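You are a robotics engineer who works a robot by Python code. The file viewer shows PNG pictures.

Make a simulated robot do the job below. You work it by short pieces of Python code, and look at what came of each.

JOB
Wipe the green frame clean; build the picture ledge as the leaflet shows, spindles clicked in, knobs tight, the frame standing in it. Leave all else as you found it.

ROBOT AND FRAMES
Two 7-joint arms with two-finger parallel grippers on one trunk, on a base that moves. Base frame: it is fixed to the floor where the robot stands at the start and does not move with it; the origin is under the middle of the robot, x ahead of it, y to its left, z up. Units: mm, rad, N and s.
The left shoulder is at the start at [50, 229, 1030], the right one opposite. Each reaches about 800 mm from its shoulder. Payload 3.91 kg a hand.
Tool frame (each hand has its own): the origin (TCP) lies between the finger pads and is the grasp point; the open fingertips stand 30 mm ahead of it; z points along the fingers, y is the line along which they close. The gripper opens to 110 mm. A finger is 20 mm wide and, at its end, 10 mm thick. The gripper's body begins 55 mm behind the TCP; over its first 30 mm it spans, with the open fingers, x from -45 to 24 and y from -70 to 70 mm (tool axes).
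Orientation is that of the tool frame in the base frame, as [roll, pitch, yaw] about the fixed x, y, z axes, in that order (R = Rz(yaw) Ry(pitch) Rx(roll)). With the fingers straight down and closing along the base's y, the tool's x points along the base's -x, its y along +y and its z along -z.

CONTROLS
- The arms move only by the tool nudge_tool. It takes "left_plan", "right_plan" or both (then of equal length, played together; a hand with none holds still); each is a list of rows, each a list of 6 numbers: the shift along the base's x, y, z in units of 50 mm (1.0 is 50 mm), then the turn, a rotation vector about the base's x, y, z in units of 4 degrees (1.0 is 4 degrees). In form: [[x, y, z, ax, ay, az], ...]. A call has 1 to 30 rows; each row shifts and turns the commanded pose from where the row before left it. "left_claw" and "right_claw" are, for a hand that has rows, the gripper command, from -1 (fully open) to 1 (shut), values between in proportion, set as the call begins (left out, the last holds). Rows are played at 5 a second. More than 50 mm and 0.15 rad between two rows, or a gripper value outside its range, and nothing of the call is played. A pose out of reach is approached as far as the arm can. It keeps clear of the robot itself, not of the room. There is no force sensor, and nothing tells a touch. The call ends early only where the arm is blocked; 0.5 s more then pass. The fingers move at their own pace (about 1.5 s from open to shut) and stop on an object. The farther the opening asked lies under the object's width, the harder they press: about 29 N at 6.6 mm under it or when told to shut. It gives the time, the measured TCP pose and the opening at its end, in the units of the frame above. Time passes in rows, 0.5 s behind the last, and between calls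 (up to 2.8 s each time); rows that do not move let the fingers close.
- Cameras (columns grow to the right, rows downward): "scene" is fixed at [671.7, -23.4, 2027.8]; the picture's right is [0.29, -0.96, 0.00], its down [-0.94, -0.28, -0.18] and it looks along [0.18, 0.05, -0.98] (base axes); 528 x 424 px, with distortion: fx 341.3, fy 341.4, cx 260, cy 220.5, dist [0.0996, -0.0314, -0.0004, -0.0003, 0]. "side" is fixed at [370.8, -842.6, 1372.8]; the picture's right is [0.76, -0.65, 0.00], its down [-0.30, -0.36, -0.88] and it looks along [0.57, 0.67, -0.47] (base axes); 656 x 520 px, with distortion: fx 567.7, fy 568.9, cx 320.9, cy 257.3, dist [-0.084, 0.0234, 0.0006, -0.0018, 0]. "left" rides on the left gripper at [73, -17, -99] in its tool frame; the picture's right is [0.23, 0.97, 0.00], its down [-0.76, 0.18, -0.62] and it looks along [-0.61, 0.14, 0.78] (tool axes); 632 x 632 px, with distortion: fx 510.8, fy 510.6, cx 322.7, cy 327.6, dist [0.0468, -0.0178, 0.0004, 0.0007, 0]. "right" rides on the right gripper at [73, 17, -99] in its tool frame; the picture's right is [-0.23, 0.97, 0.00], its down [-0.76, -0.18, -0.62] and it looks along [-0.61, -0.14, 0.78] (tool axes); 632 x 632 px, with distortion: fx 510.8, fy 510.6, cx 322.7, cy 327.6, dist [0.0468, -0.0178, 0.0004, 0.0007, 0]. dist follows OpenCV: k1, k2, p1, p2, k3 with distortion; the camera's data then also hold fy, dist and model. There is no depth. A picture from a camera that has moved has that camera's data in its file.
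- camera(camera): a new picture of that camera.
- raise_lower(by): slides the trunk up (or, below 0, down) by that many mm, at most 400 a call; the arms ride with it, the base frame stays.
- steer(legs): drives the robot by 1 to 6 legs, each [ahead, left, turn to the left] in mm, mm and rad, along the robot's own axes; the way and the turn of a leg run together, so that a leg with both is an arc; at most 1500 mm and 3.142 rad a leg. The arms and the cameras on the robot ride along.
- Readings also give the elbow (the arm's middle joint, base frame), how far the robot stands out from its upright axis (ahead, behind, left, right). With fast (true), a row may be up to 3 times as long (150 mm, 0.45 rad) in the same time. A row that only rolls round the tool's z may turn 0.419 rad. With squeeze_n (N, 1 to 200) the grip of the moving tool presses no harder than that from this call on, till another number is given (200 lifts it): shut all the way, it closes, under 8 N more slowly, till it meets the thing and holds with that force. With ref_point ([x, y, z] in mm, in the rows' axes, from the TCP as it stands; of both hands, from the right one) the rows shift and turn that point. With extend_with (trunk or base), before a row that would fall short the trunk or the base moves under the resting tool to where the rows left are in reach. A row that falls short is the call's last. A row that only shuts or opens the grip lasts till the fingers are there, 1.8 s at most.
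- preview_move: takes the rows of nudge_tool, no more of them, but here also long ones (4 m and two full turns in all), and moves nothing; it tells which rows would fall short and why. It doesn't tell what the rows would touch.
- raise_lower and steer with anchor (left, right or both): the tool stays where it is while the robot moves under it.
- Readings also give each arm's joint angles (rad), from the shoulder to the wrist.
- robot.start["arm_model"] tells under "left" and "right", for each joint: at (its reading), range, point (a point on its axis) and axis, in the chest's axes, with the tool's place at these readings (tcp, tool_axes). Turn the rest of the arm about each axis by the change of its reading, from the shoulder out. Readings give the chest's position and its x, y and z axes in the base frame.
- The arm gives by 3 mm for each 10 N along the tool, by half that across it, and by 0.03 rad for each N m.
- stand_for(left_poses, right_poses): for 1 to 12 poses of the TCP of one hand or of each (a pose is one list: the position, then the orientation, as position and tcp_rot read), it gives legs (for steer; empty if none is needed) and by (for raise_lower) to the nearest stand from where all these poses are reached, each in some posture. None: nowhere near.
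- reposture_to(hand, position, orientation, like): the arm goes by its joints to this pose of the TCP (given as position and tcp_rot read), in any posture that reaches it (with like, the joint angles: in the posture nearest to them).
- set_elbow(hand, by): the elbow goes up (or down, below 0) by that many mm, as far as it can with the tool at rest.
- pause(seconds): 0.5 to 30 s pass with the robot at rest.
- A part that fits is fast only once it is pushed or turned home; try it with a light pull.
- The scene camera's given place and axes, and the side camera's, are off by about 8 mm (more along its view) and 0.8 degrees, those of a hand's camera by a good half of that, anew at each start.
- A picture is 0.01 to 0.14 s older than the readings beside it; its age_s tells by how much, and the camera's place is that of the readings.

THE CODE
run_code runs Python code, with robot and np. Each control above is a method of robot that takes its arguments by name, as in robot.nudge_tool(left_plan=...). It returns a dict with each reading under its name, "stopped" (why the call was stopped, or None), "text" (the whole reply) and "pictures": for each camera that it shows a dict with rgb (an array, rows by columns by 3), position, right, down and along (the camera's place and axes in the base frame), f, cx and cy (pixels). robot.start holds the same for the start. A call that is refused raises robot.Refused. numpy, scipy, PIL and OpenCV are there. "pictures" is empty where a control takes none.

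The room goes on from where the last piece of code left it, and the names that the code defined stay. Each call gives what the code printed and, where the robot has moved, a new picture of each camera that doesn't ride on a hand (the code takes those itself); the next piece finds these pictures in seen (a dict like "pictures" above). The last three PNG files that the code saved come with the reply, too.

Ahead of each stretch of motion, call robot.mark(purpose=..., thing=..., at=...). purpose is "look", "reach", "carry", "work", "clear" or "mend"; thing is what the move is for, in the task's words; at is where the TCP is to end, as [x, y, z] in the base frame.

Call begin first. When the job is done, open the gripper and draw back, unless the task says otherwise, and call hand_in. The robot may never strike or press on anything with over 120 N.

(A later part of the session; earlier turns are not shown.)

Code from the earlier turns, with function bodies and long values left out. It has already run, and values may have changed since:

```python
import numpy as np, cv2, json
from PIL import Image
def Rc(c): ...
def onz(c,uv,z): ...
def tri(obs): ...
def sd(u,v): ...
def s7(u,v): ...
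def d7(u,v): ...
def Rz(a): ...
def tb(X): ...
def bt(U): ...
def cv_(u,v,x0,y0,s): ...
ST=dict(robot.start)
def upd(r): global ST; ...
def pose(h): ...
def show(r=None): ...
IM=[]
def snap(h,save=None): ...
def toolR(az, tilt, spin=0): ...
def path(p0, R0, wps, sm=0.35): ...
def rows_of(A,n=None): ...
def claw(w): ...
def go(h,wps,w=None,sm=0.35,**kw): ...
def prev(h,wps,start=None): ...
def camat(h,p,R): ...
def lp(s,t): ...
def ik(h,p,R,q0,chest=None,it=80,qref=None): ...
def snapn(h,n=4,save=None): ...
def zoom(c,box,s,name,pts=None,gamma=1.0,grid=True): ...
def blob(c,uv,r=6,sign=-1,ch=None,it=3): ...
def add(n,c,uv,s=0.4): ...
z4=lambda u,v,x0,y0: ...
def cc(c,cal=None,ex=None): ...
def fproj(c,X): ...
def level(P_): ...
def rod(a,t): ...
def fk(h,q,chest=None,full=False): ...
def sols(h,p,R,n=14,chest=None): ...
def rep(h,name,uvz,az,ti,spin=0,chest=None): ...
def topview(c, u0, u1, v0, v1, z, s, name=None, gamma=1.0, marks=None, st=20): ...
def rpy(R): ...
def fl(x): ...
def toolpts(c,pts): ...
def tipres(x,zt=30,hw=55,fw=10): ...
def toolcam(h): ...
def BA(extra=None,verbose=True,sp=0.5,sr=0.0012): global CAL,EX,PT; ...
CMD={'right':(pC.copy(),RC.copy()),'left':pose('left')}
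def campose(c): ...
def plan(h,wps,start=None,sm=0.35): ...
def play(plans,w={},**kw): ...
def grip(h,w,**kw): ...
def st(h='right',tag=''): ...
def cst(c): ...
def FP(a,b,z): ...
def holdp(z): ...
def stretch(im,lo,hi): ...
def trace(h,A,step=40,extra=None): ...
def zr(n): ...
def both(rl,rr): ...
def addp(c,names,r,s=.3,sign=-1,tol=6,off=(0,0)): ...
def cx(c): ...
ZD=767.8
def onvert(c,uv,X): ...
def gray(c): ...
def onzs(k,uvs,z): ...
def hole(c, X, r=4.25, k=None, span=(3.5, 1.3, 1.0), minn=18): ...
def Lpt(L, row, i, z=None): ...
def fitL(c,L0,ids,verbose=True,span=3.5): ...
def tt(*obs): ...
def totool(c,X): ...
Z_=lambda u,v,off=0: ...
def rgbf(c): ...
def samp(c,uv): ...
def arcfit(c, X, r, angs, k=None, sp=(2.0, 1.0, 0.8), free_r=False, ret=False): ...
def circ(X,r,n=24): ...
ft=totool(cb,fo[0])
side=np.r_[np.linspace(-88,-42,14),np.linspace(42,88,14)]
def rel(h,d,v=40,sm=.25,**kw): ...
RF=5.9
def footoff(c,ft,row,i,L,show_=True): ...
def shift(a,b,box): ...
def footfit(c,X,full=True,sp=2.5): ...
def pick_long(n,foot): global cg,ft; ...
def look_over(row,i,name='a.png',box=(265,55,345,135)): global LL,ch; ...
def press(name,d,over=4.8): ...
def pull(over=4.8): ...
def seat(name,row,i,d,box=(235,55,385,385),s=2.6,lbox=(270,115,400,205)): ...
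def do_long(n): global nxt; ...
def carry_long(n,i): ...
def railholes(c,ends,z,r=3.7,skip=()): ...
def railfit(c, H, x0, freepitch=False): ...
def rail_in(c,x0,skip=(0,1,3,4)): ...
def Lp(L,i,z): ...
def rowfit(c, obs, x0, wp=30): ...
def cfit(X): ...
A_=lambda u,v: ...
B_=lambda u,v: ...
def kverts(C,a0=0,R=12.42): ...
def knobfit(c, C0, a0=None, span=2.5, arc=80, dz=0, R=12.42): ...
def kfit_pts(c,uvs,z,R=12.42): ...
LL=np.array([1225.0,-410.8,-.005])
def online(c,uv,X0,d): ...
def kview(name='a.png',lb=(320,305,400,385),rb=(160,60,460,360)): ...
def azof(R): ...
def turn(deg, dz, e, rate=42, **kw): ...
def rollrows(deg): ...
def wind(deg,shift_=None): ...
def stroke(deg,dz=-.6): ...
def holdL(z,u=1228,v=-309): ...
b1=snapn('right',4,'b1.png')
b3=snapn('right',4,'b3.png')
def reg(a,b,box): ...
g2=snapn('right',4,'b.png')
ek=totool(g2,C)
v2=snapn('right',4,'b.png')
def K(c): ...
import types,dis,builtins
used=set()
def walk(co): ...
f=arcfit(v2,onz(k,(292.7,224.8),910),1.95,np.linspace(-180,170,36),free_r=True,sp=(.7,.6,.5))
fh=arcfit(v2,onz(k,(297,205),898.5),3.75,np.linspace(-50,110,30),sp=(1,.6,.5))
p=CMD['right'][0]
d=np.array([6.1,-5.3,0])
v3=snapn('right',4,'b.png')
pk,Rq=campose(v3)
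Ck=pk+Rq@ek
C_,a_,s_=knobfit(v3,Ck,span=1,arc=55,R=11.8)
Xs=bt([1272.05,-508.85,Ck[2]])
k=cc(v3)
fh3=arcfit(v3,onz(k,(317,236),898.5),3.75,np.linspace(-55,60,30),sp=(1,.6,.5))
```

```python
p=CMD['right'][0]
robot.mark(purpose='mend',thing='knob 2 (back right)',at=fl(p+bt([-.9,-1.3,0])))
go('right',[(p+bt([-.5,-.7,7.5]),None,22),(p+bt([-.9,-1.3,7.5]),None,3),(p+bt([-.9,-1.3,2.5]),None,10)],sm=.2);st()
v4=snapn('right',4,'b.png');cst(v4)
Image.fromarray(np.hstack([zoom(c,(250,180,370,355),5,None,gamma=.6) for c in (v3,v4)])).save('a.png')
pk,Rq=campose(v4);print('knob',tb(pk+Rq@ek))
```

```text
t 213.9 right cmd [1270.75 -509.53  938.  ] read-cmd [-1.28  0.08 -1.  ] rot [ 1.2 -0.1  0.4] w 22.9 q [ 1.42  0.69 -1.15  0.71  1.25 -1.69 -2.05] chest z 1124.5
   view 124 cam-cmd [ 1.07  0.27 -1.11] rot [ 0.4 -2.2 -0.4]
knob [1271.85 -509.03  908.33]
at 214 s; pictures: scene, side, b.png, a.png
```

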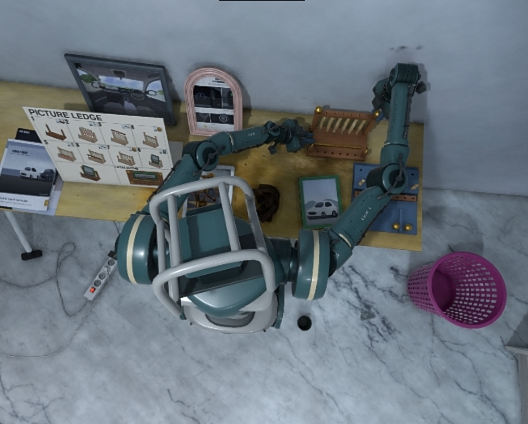

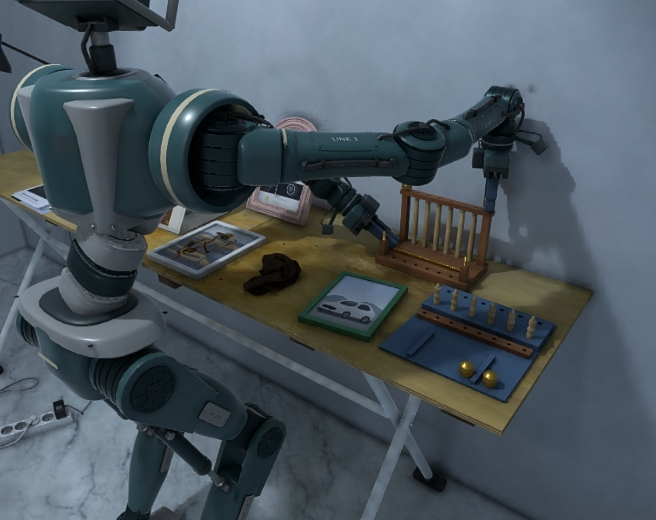

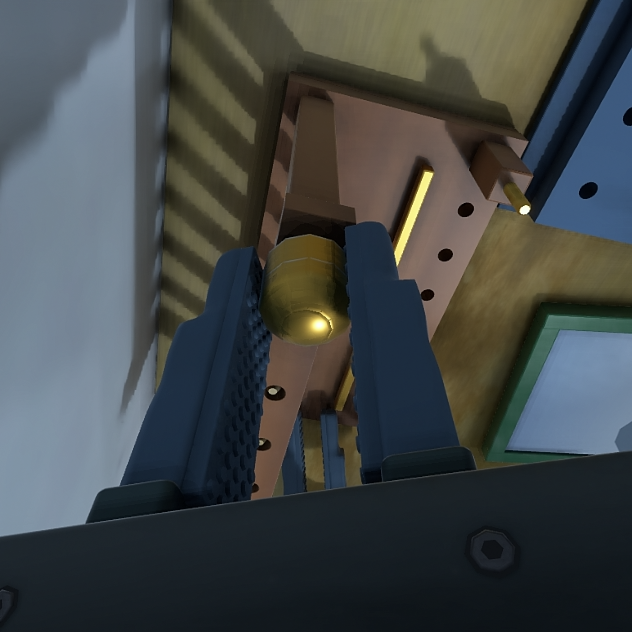

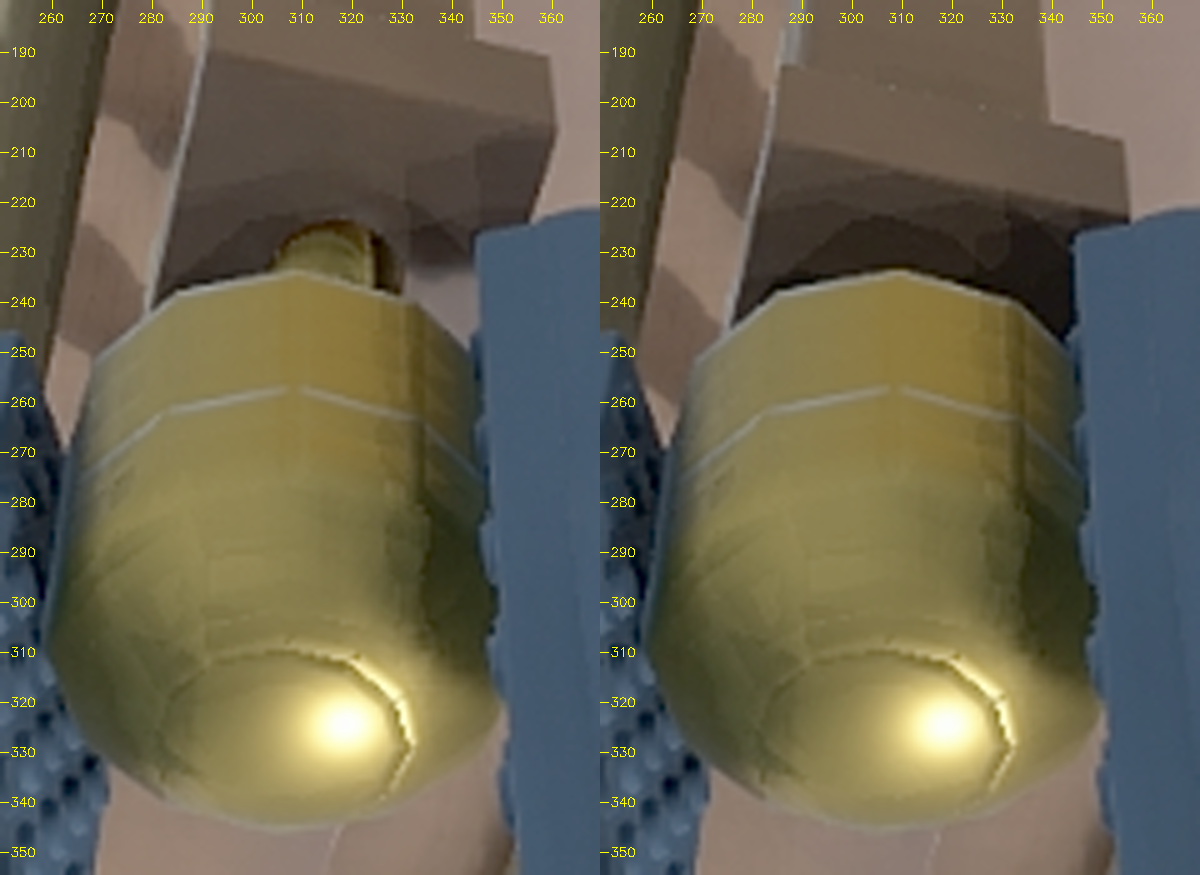

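```python
robot.mark(purpose='work',thing='knob 2 (back right)',at=fl(CMD['right'][0]+[0,0,-3]))
play({'right':[[0,0,-1.6/50,0,0,0],[0,0,-1.4/50,0,0,0]]+rollrows(-210)});st()
s1=snapn('right',4,'b.png');cst(s1)
pk,Rq=campose(s1);print('knob',tb(pk+Rq@ek))
Image.fromarray(np.hstack([zoom(c,(250,180,370,355),5,None,gamma=.6) for c in (v4,s1)])).save('a.png')
```

```text
t 216.7 right cmd [1270.75 -509.53  935.  ] read-cmd [ 0.71 -0.64  0.7 ] rot [ 0.3  4.6 -3.6] w 22.6 q [ 1.37  0.66 -0.98  0.7   1.1  -1.74  1.59] chest z 1123.4
   view 125 cam-cmd [-0.55 -0.43  0.4 ] rot [ 2.1  6.7 -3.9]
knob [1269.94 -510.12  906.84]
at 217 s; pictures: scene, side, b.png, a.png
```

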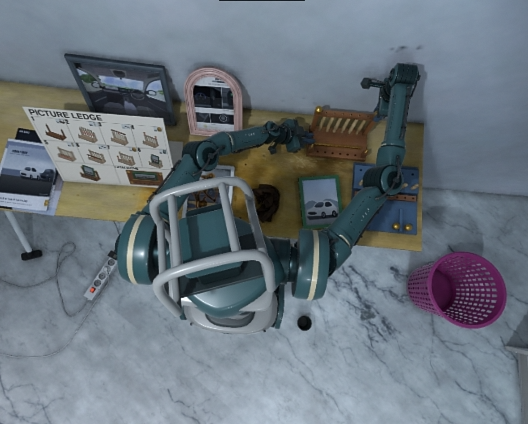

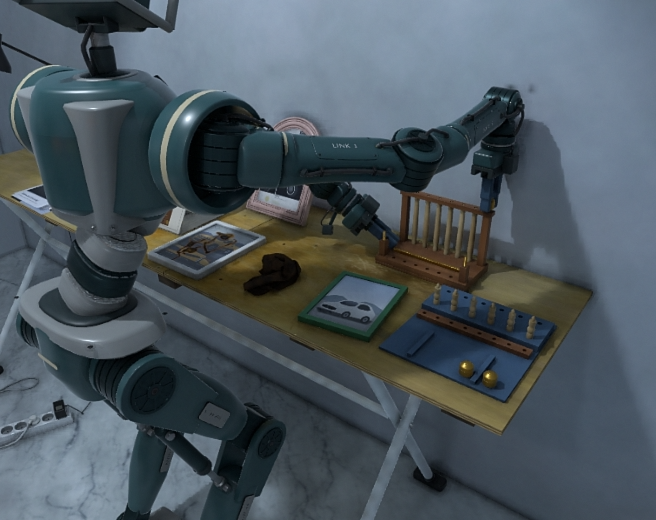

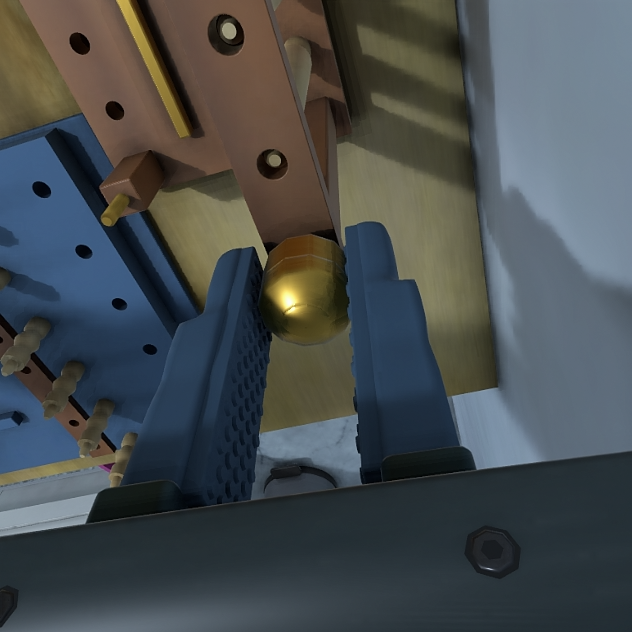

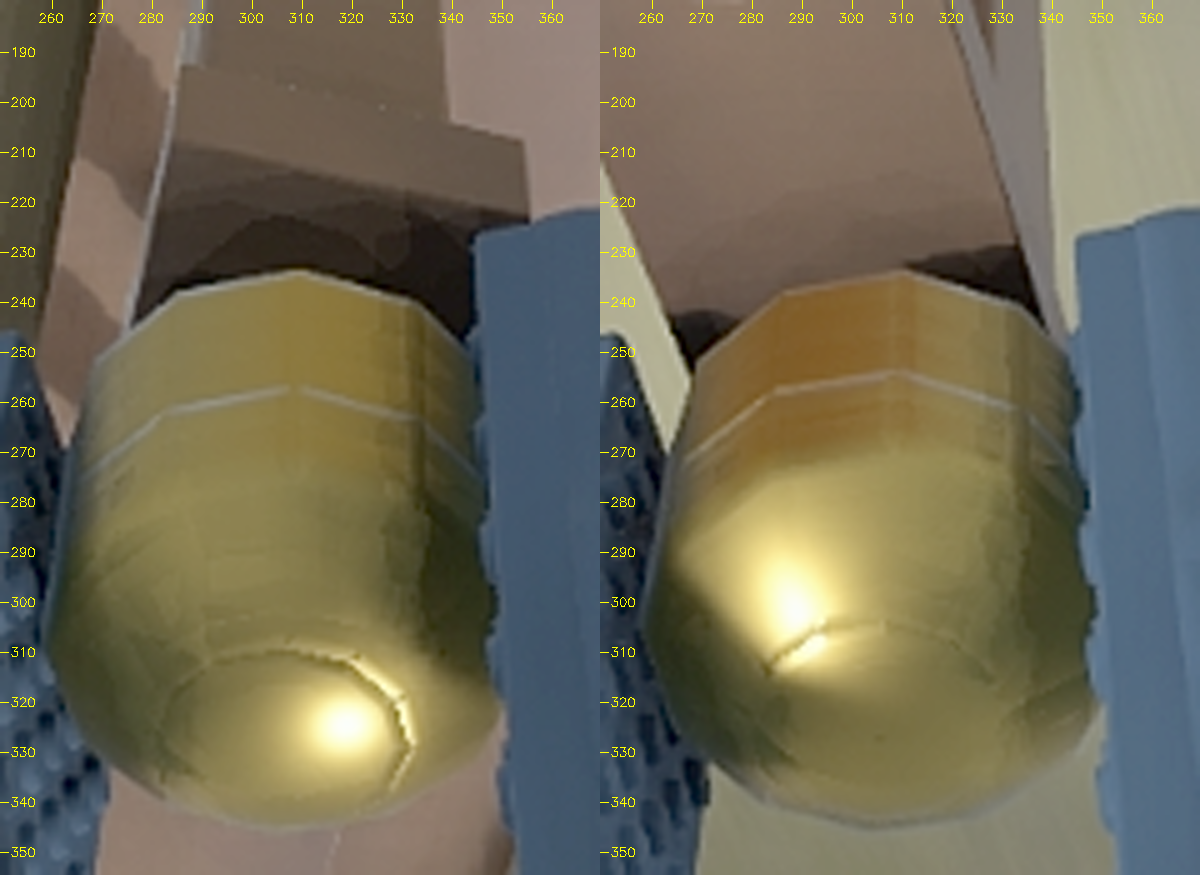

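```python
def facet(c):
    # facet angle of the held knob against the pads (0 = flats on the pads)
    pk,Rq=campose(c);best=None
    for dz in (0,1.5,3,4.5):
        C_,a_,s_=knobfit(c,pk+Rq@(ek+[0,0,dz]),span=1,arc=50,R=11.8)
        if best is None or s_>best[2]: best=(C_,a_,s_)
        break
    return (best[1]-azof(Rq))%30-15
def sink(ref,c,box,kb=(277,292,333,340)):
    a=reg(ref,c,box);k_=reg2(ref,c,kb);return (a[0]-k_[0])[1],a[1],k_[1]
def reg2(a,b,box,m=14):
    x0,y0,x1,y1=box
    A=cv2.cvtColor(a['rgb'],cv2.COLOR_RGB2GRAY).astype(np.float32);B=cv2.cvtColor(b['rgb'],cv2.COLOR_RGB2GRAY).astype(np.float32)
    s=8;t=cv2.resize(A[y0:y1,x0:x1],None,fx=s,fy=s,interpolation=cv2.INTER_CUBIC);I=cv2.resize(B[y0-m:y1+m,x0-m:x1+m],None,fx=s,fy=s,interpolation=cv2.INTER_CUBIC)
    mm=cv2.matchTemplate(I,t,cv2.TM_CCOEFF_NORMED);_,v,_,l=cv2.minMaxLoc(mm);return np.array(l)/s-m,round(v,3)
print('check on knob 1:',[round(facet(c),1) for c in (IM[102],IM[108],b1,b3)],'now',round(facet(s1),1))
SS=[s1]
def more(n,box,deg=210):
    for j in range(n):
        wind(deg,[0,0,.6]);stroke(deg,-.6);c=snapn('right',3);SS.append(c)
        sk=sink(SS[-2],c,box);fa_=facet(c)
        print(len(SS),'w',ST['right_width'],'sink px %.2f'%sk[0],sk[1:],'facet %.1f'%fa_,'z',round(campose(c)[0][2],1),'left',tb(pose('left')[0]-CMD['left'][0]))
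        if abs(fa_)>4 or sk[0]<.6: print('stop');break
    Image.fromarray(np.hstack([zoom(c,(245,140,365,355),3.2,None,gamma=.7,grid=False) for c in SS[-5:]])).save('a.png')
more(3,(255,145,291,181))
```

```text
check on knob 1: [np.float64(-1.4), np.float64(-0.7), np.float64(-7.1), np.float64(-7.1)] now -0.4
2 w 23.3 sink px -1.12 (0.989, 0.989) facet -2.2 z 934.5 left [ 1.35 -1.02  3.66]
stop
at 223 s; pictures: scene, side, a.png
```

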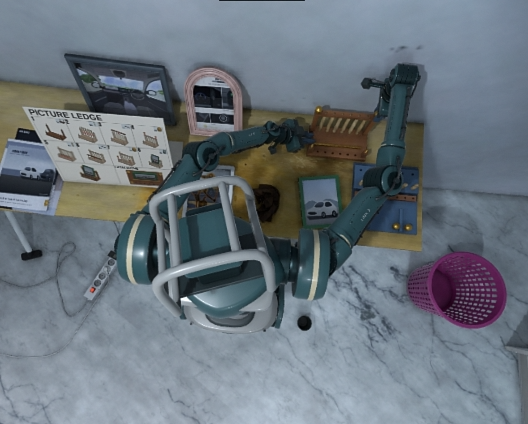

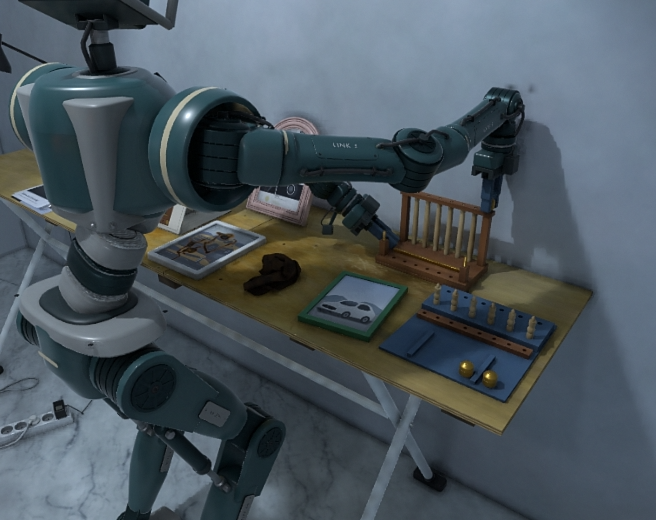

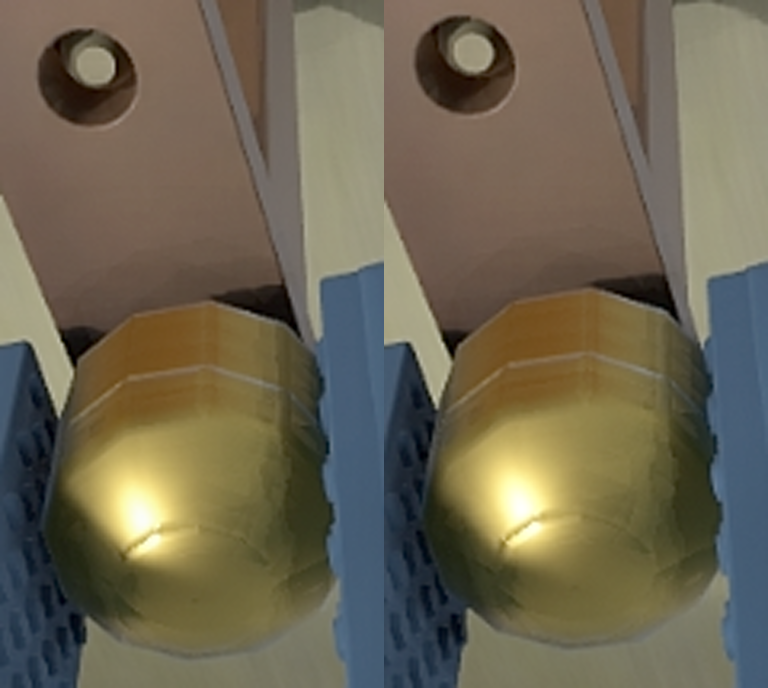

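```python
def kmeas(c,X0,tips):
    k=cc(c);C_,a_,s_=knobfit(c,X0,span=1.5,arc=50,R=11.8)
    out=[tb(C_),round(a_,1),round(s_,1)]
    for uv,z,r in tips:
        h=hole(c,onz(k,uv,z),r=r);out.append(tb(h[0])[:2])
    return out
for c in SS:
    print(kmeas(c,bt([1270.5,-510,906.8]),[((80,43),ZD,4.2),((114,110),ZD,4.2),((272,162),898.5,3.7),((226,35),898.5,3.7)]),tb(campose(c)[0]))
st();st('left');print(ST['chest position'])
```

```text
[array([1269.74, -510.34,  906.8 ]), np.float64(10.3), np.float64(32.2), array([1179.89, -451.6 ]), array([1179.39, -480.24]), array([1269.19, -482.77]), array([1269.67, -454.16])] [1270.2  -509.97  935.4 ]
[array([1269.67, -510.1 ,  906.8 ]), np.float64(8.3), np.float64(31.4), array([1180.03, -451.56]), array([1179.63, -480.2 ]), array([1269.21, -482.78]), array([1269.62, -454.15])] [1270.05 -511.31  934.51]
 t 223.1 right cmd [1270.75 -509.53  935.  ] read-cmd [-1.75  0.28 -1.4 ] rot [-0.  -0.6 -1.6] w 23.3 q [ 1.35  0.65 -0.94  0.7   1.07 -1.74  1.59] chest z 1127.1
 t 223.1 left cmd [1222.46 -291.94  791.34] read-cmd [ 1.35 -1.02  3.66] rot [-8.6  0.7 -5. ] w 14.1 q [ 1.43 -0.34 -2.46  0.7   0.45  0.29  1.54] chest z 1127.1
[674.1, 68.0, 1127.1]
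at 223 s; pictures: none, as the robot has not moved
```

```python
def ksink(c,X0,refs):
    k=cc(c);C_,a_,s_=knobfit(c,X0,span=2.5,arc=50,R=11.8)
    off=np.mean([hole(c,X,r=r)[0]-X for X,r in refs],0)
    d=k['position']-X0;hn=np.linalg.norm(d[:2]);e=np.r_[d[:2]/hn,0]
    return float((C_-off-X0)@e*d[2]/(hn-11)),(a_-azof(campose(c)[1]))%30-15,s_,off
def more(n,X0,refs,deg=210):
    last=ksink(SS[-1],X0,refs)[0]
    for j in range(n):
        wind(deg,[0,0,.6]);stroke(deg,-.6);c=snapn('right',3);SS.append(c)
        z,fa_,s_,off=ksink(c,X0,refs)
        print(len(SS),'w',ST['right_width'],'sunk %.2f (+%.2f)'%(z,z-last),'facet %.1f'%fa_,'score %.0f'%s_,'ref off',tb(off),'left',tb(pose('left')[0]-CMD['left'][0]))
        if abs(fa_)>4.5 or z-last<.2 or np.abs(off).max()>2.5: print('stop');break
        last=z
    Image.fromarray(np.hstack([zoom(c,(245,140,365,355),3.2,None,gamma=.7,grid=False) for c in SS[-5:]])).save('a.png')
X0=bt([1269.74,-510.34,906.8]);refs=[(bt([1179.89,-451.6,ZD]),4.2),(bt([1179.39,-480.24,ZD]),4.2)]
print([ksink(c,X0,refs)[:2] for c in SS])
more(6,X0,refs)
```

```text
[(-0.042541562282189506, np.float64(-0.449914051758185)), (0.28615221239620076, np.float64(-0.9241866532894818))]
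3 w 22.6 sunk 3.02 (+2.74) facet -0.7 score 30 ref off [0.96 0.52 0.  ] left [ 1.5  -1.26  3.66]
4 w 22.6 sunk 2.84 (+-0.18) facet -5.1 score 30 ref off [-1.34  0.22  0.  ] left [ 1.5  -1.26  3.56]
stop
at 236 s; pictures: scene, side, a.png
```

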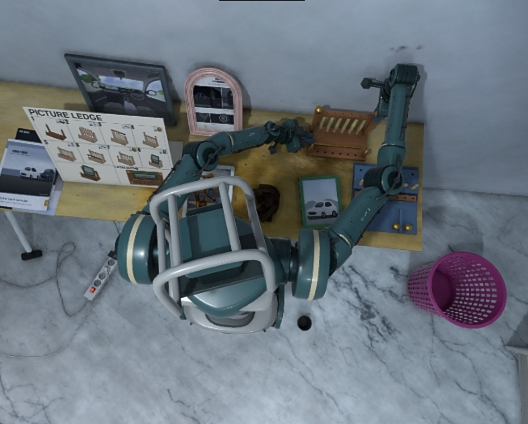

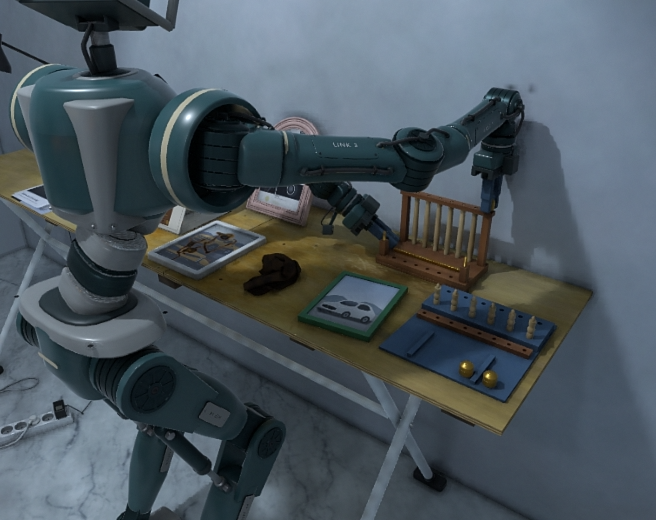

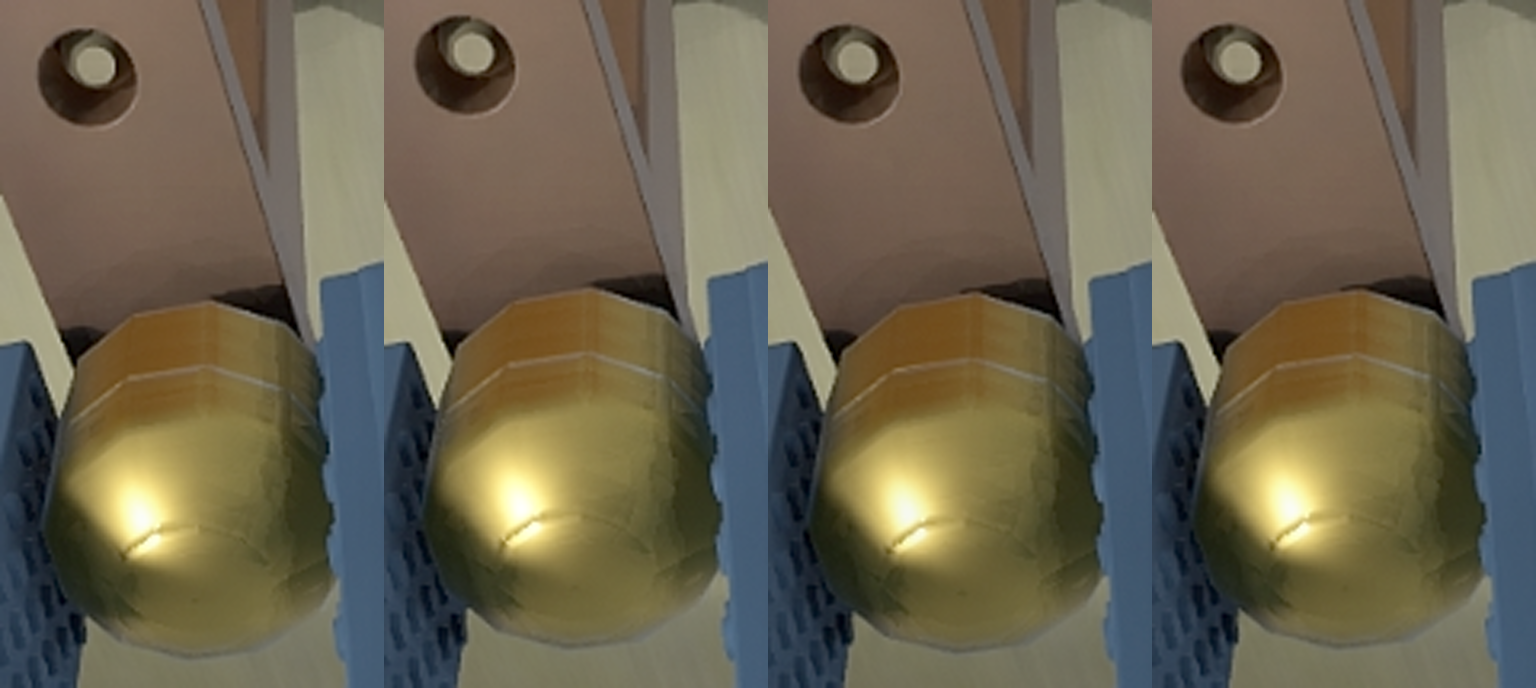

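```python
def strokes(n,deg=210,box=(245,140,365,355)):
    for j in range(n):
        wind(deg,[0,0,.6]);stroke(deg,-.6);c=snapn('right',3);SS.append(c)
        print(len(SS),end=' ');st();
    st('left')
    Image.fromarray(np.hstack([zoom(c,box,3.2,None,gamma=.7,grid=False) for c in SS[-5:]])).save('a.png')
strokes(3)
```

```text
5  t 242.9 right cmd [1270.75 -509.53  935.  ] read-cmd [-0.79 -1.96 -0.7 ] rot [-3.  -0.4 -3.6] w 23.0 q [ 1.36  0.66 -0.98  0.7   1.1  -1.74  1.6 ] chest z 1126.3
6  t 249.2 right cmd [1270.75 -509.53  935.  ] read-cmd [ 0.17 -1.75 -1.1 ] rot [-4.1 -1.3 -4.6] w 22.6 q [ 1.37  0.66 -0.99  0.71  1.11 -1.73  1.6 ] chest z 1124.2
7  t 255.5 right cmd [1270.75 -509.53  935.  ] read-cmd [-0.83  0.3  -1.2 ] rot [-3.   0.8  2.4] w 23.0 q [ 1.37  0.66 -1.    0.7   1.12 -1.73  1.6 ] chest z 1123.3
 t 255.5 left cmd [1222.46 -291.94  791.34] read-cmd [ 0.74 -1.    4.96] rot [-8.6 -2.5  4. ] w 14.0 q [ 1.44 -0.34 -2.46  0.71  0.46  0.29  1.55] chest z 1123.3
at 255 s; pictures: scene, side, a.png
```

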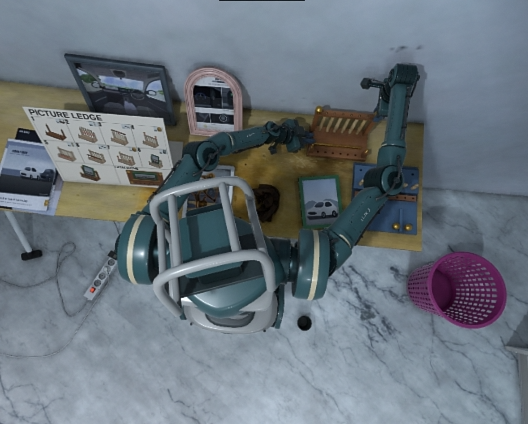

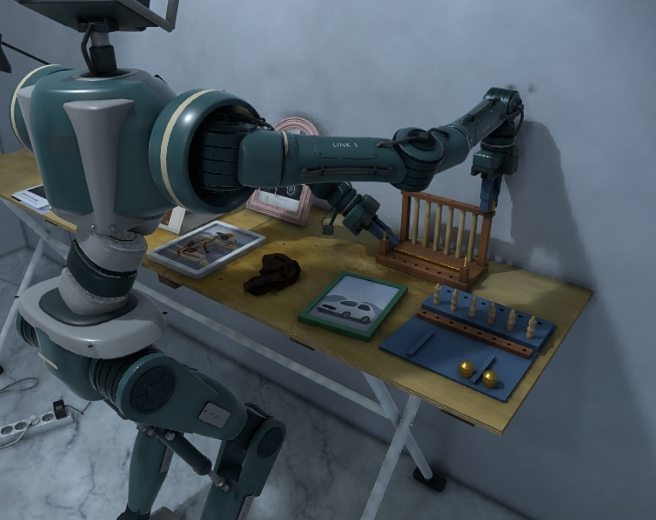

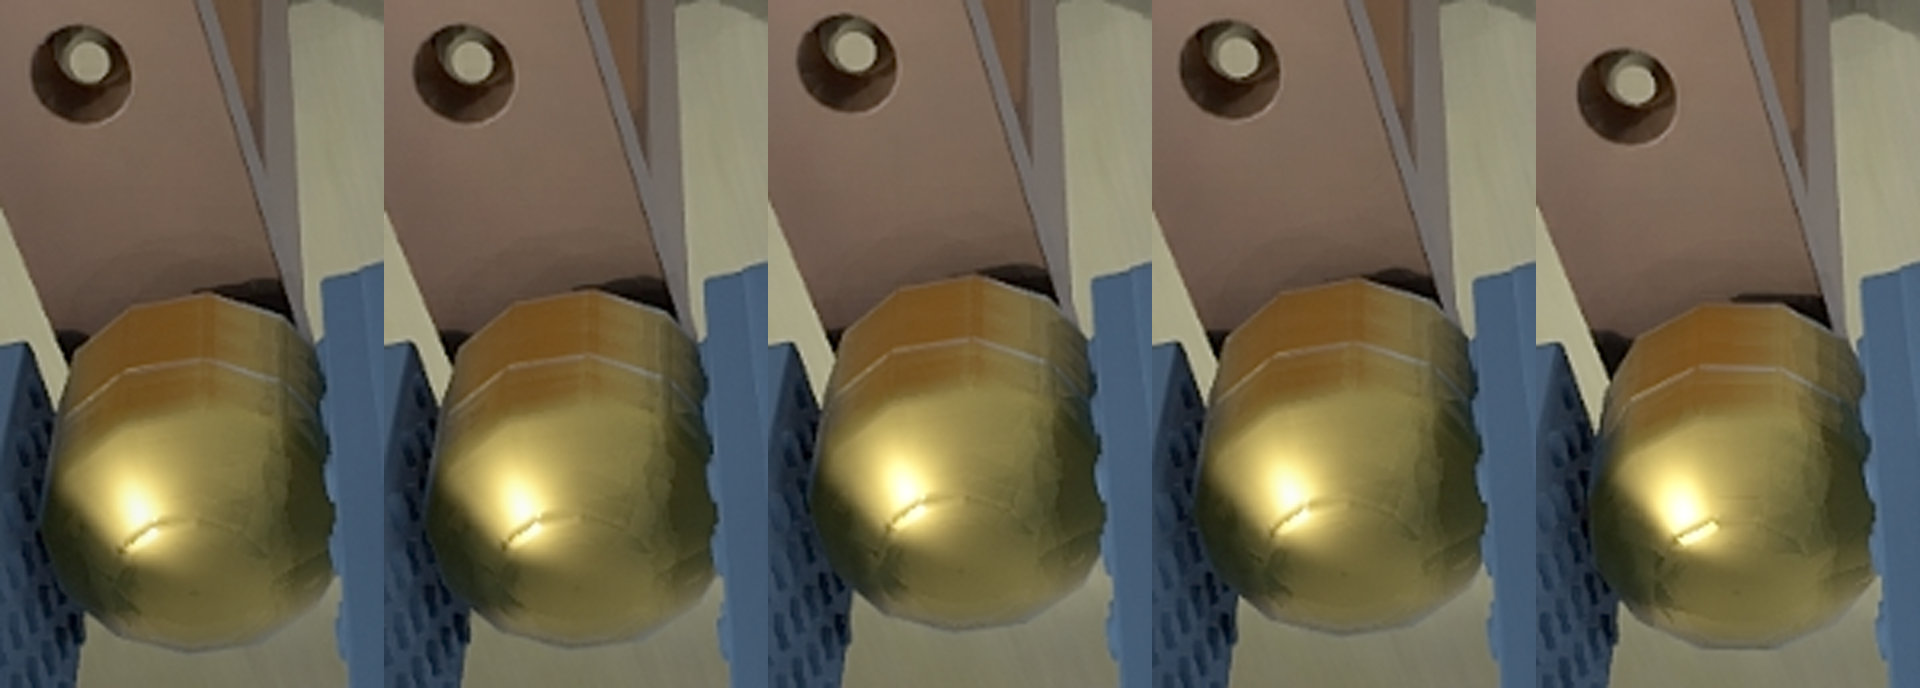

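```python
wind(75,[0,0,-1]);stroke(75,0);c=snapn('right',3,'b.png');SS.append(c);st();st('left')
Image.fromarray(np.hstack([zoom(c,(245,140,365,355),4,None,gamma=.7,grid=False) for c in SS[-3:]])).save('a.png')
```

```text
t 259.9 right cmd [1270.75 -509.53  934.  ] read-cmd [-1.17  0.16 -1.  ] rot [3.2 2.4 7.4] w 23.1 q [ 1.37  0.66 -0.99  0.7   1.12 -1.73  1.59] chest z 1122.4
 t 259.9 left cmd [1222.46 -291.94  791.34] read-cmd [ 0.82 -1.11  4.96] rot [-7.5 -2.8  4.9] w 14.0 q [ 1.45 -0.34 -2.46  0.71  0.46  0.29  1.55] chest z 1122.4
at 260 s; pictures: scene, side, b.png, a.png
```

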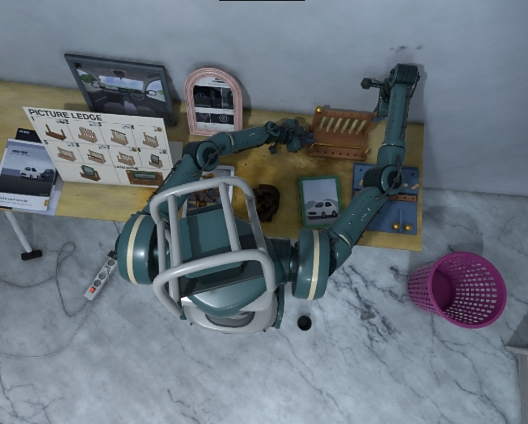

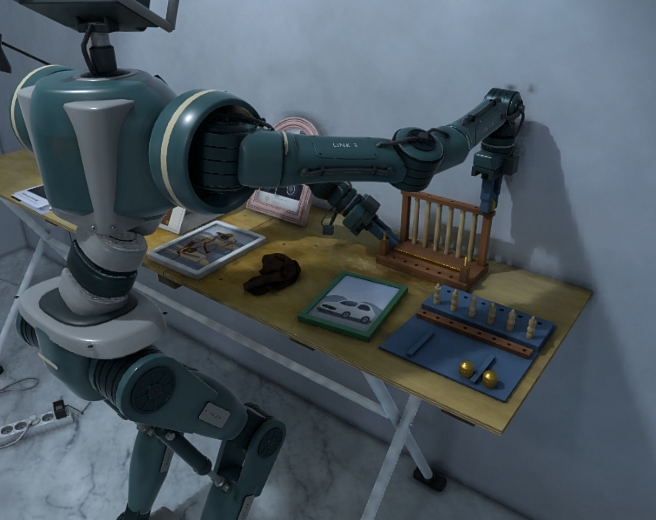

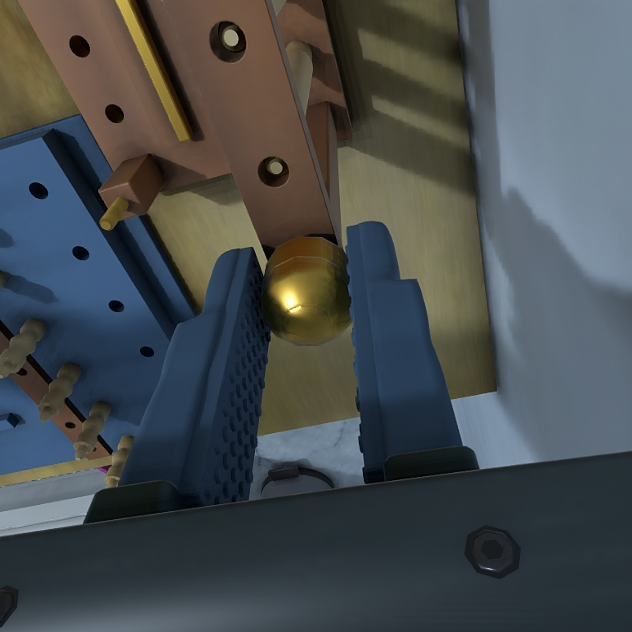

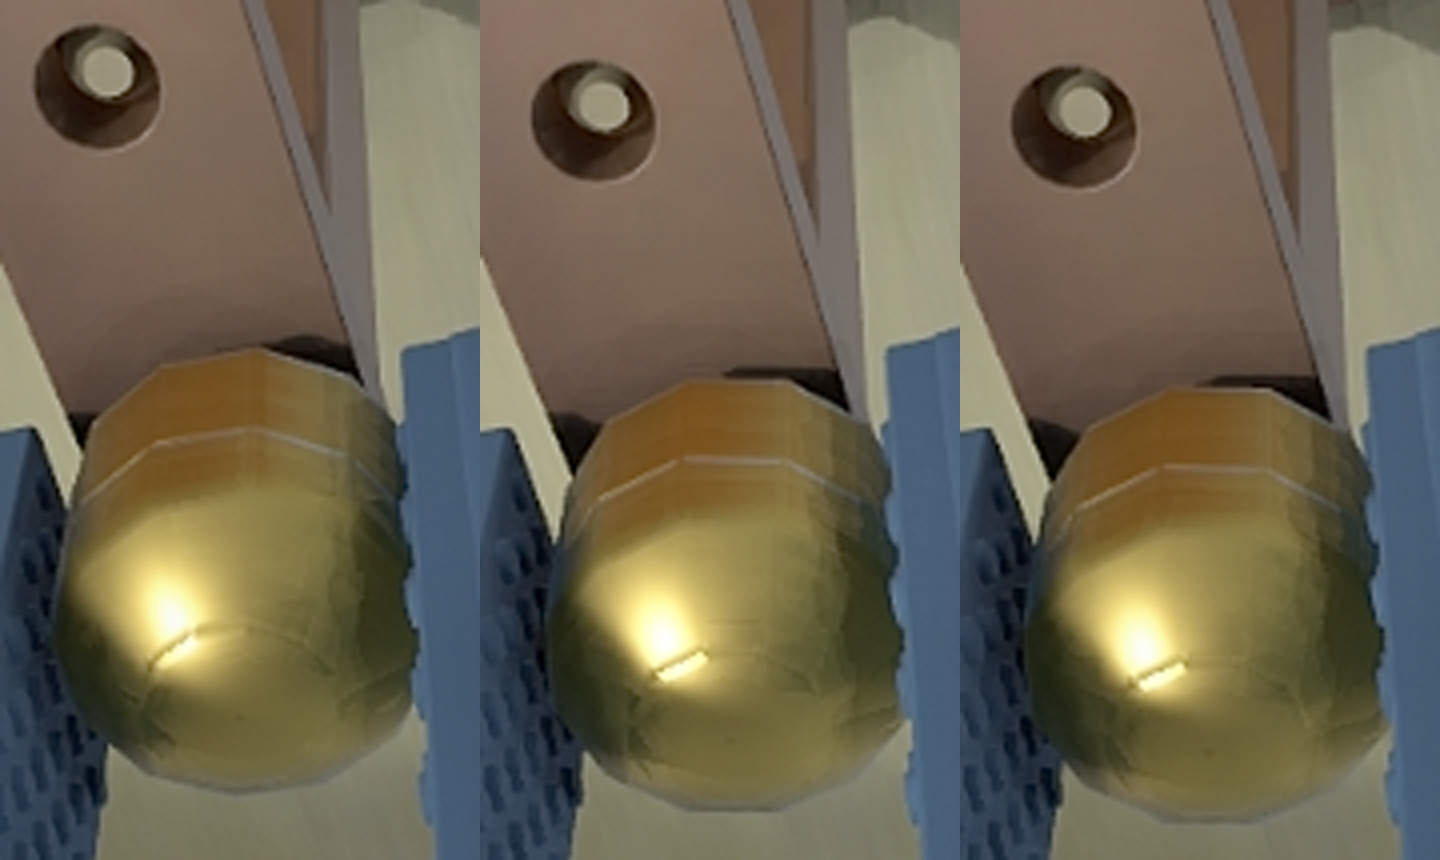

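```python
print(RF,ft,side)
c=SS[-1];k=cc(c)
P=np.array([bt([1066,v,768.5]) for v in (-505,-543,-581,-619,-657,-695)])
zoom(c,(0,230,170,500),4,'a.png',pts=np.vstack([fproj(k,P),fproj(k,P+[0,0,36]),fproj(k,P+[0,0,45.5])]),gamma=.7)
for i,c in enumerate(IM):
    if c['cam']=='right' and 'tcp' in c:
        uv=fproj(cc(c),P[:1]+[0,0,18])[0];d=np.linalg.norm(c['position']-P[0])
        if 20<uv[0]<610 and 20<uv[1]<440 and d<290 and (P[0]-c['position'])@c['along']>0: print(i,uv.round(),round(d),tb(c['position']).round())
```

```text
5.9 [ 18.03  -0.85 127.51] [-88.   -84.46 -80.92 -77.38 -73.85 -70.31 -66.77 -63.23 -59.69 -56.15 -52.62 -49.08 -45.54 -42.    42.    45.54  49.08  52.62  56.15  59.69  63.23  66.77  70.31  73.85
  77.38  80.92  84.46  88.  ]
at 260 s; pictures: a.png
```

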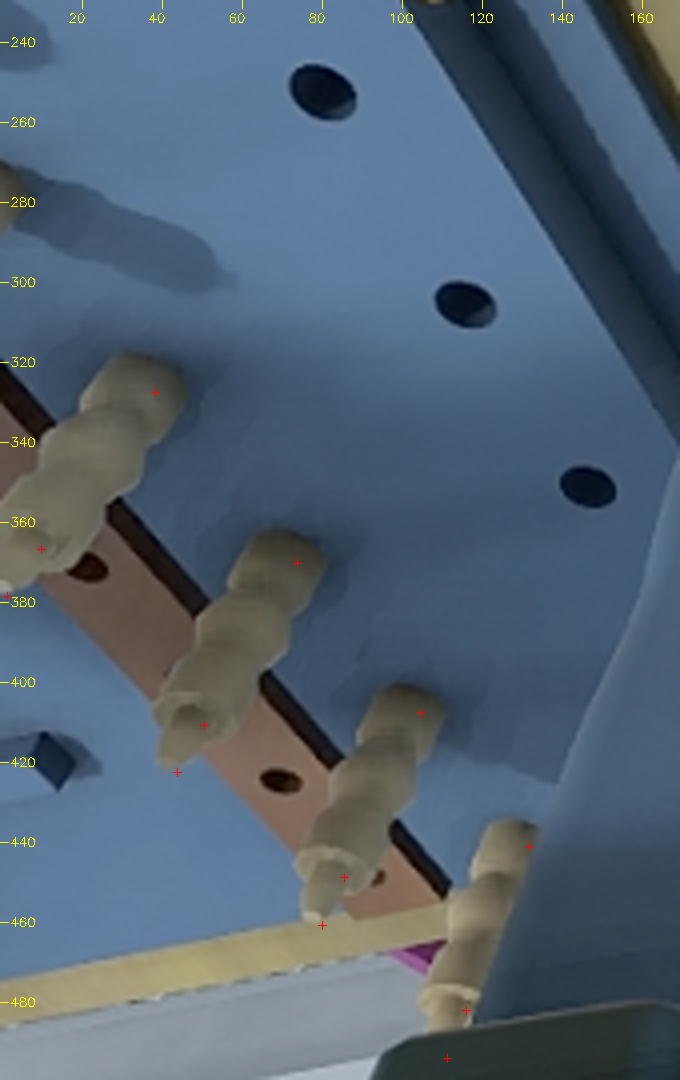

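```python
RS=toolR(0,8)
p=tb(CMD['right'][0]);pl=tb(CMD['left'][0])
wr=[(bt([p[0],p[1],p[2]+1]),None,2.5),(bt([p[0],p[1],970]),None,110),(bt([1215,-508,966]),toolR(-72,2),200,44),(bt([1075,-505,890]),toolR(-5,8),200,44),(bt([1061.5,-504,853]),RS,90,40)]
wl=[(bt([pl[0],pl[1],pl[2]+16]),None,40),(bt([1192,-215,850]),None,90)]
rr=rows_of(plan('right',wr,sm=.3));rl=rows_of(plan('left',wl,sm=.3))
robot.mark(purpose='reach',thing='short spindle 1',at=fl(bt([1062,-504,813])))
play({'right':zr(1)+rr,'left':zr(1)+rl},{'right':31});st();st('left')
h1=snapn('right',4,'b.png');cst(h1);l=snapn('left',3,'c.png')
FT=[]
for v in (-505,-543,-581):
    f=footfit(h1,bt([1064,v,768.5]),sp=3.5);print(tb(f[0]),f[1:]);FT.append(f[0])
uv=np.vstack([fproj(cc(h1),circ(X,RF,12)) for X in FT]);m=uv.mean(0)
zoom(h1,(60,120,380,330),3,'a.png',pts=uv,gamma=.8)
```

```text
t 265.1 right cmd [1061.5 -504.   853. ] read-cmd [ 1.53  2.25 -0.2 ] rot [-0.6 -0.4 -2.1] w 31.1 q [ 0.81  1.49 -1.04  1.93  1.37 -1.24  0.46] chest z 1124.4
 t 265.1 left cmd [1192. -215.  850.] read-cmd [-0.3  0.6  1.7] rot [-0.5  1.5  2.4] w 14.0 q [ 1.66  0.02 -2.28  1.33  0.34  0.06  1.49] chest z 1124.4
   view 133 cam-cmd [ 0.43  1.78 -0.05] rot [-1.8 -1.9 -0.7]
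[1068.98 -504.63  768.5 ] (np.float64(5.900032043748629), 0.0667258707774332, 35)
[1068.93 -542.48  768.5 ] (np.float64(5.900034014755365), 0.03858358217960234, 35)
[1068.74 -580.51  768.5 ] (np.float64(5.900031795931253), 0.05254272308136798, 35)
at 265 s; pictures: scene, side, b.png, c.png, a.png
```

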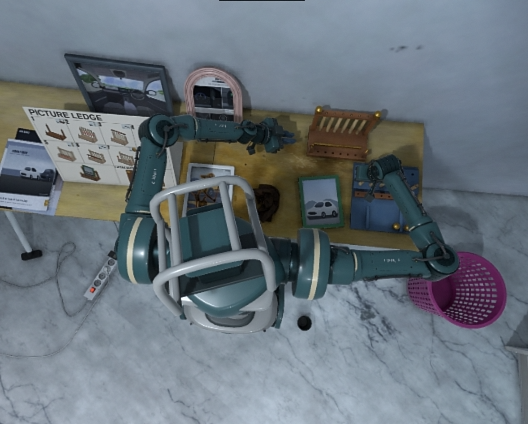

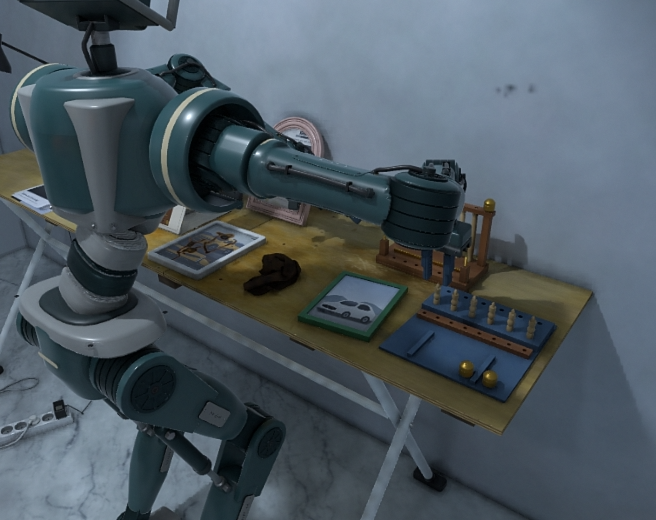

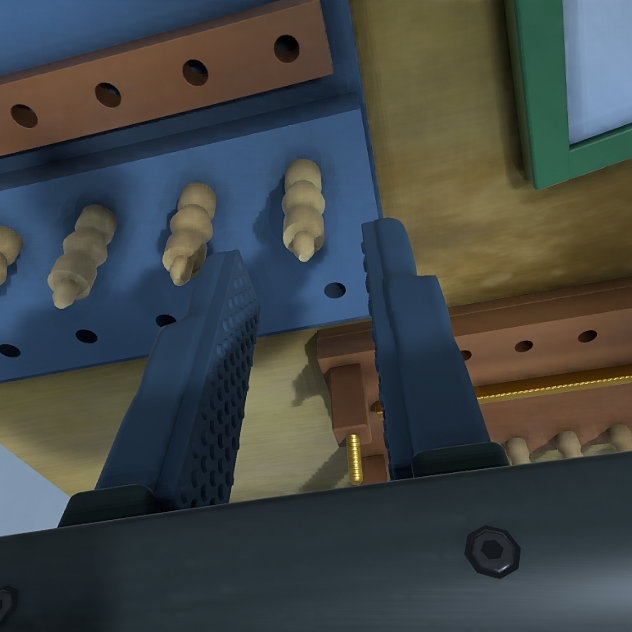

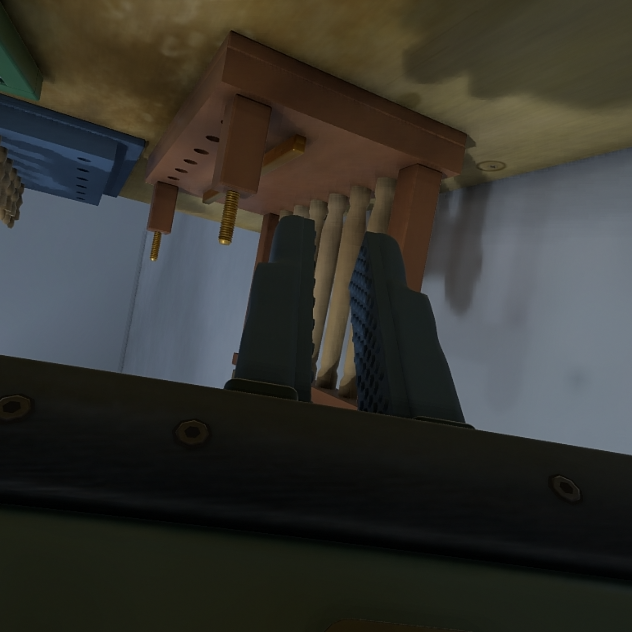

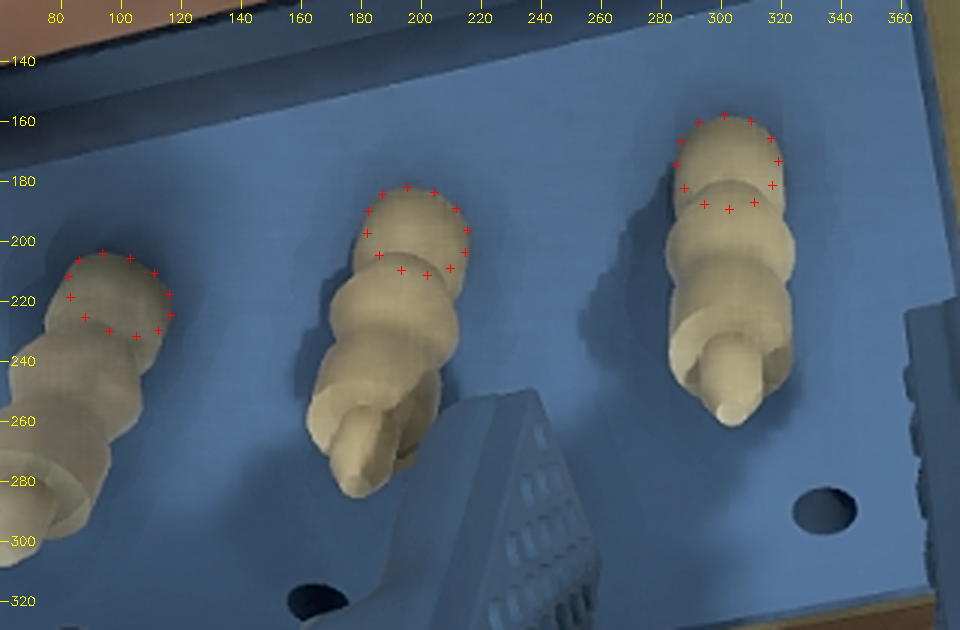

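```python
k=cc(h1)
pts=[]
for z in (0,4,8,12,16,20,24,28,32,36,40,45.5):
    C=FT[0]+[0,0,z];uv=fproj(k,[C,C+bt([0,6,0]),C-bt([0,6,0])]);pts+=list(uv);print(z,uv[0].round(1),'px/mm',round(np.linalg.norm(uv[1]-uv[2])/12,3))
zoom(h1,(270,150,340,270),8,'a.png',pts=np.array(pts),gamma=.9)
zoom(l,(0,130,50,240),9,'b.png',gamma=.6)
```

```text
0 [302. 174.] px/mm 2.879
4 [302.  180.1] px/mm 2.923
8 [302.1 186.4] px/mm 2.968
12 [302.1 192.9] px/mm 3.015
16 [302.2 199.6] px/mm 3.063
20 [302.2 206.5] px/mm 3.113
24 [302.3 213.7] px/mm 3.164
28 [302.3 221.1] px/mm 3.217
32 [302.4 228.8] px/mm 3.273
36 [302.4 236.7] px/mm 3.33
40 [302.5 244.9] px/mm 3.389
45.5 [302.6 256.8] px/mm 3.475
at 265 s; pictures: a.png, b.png
```

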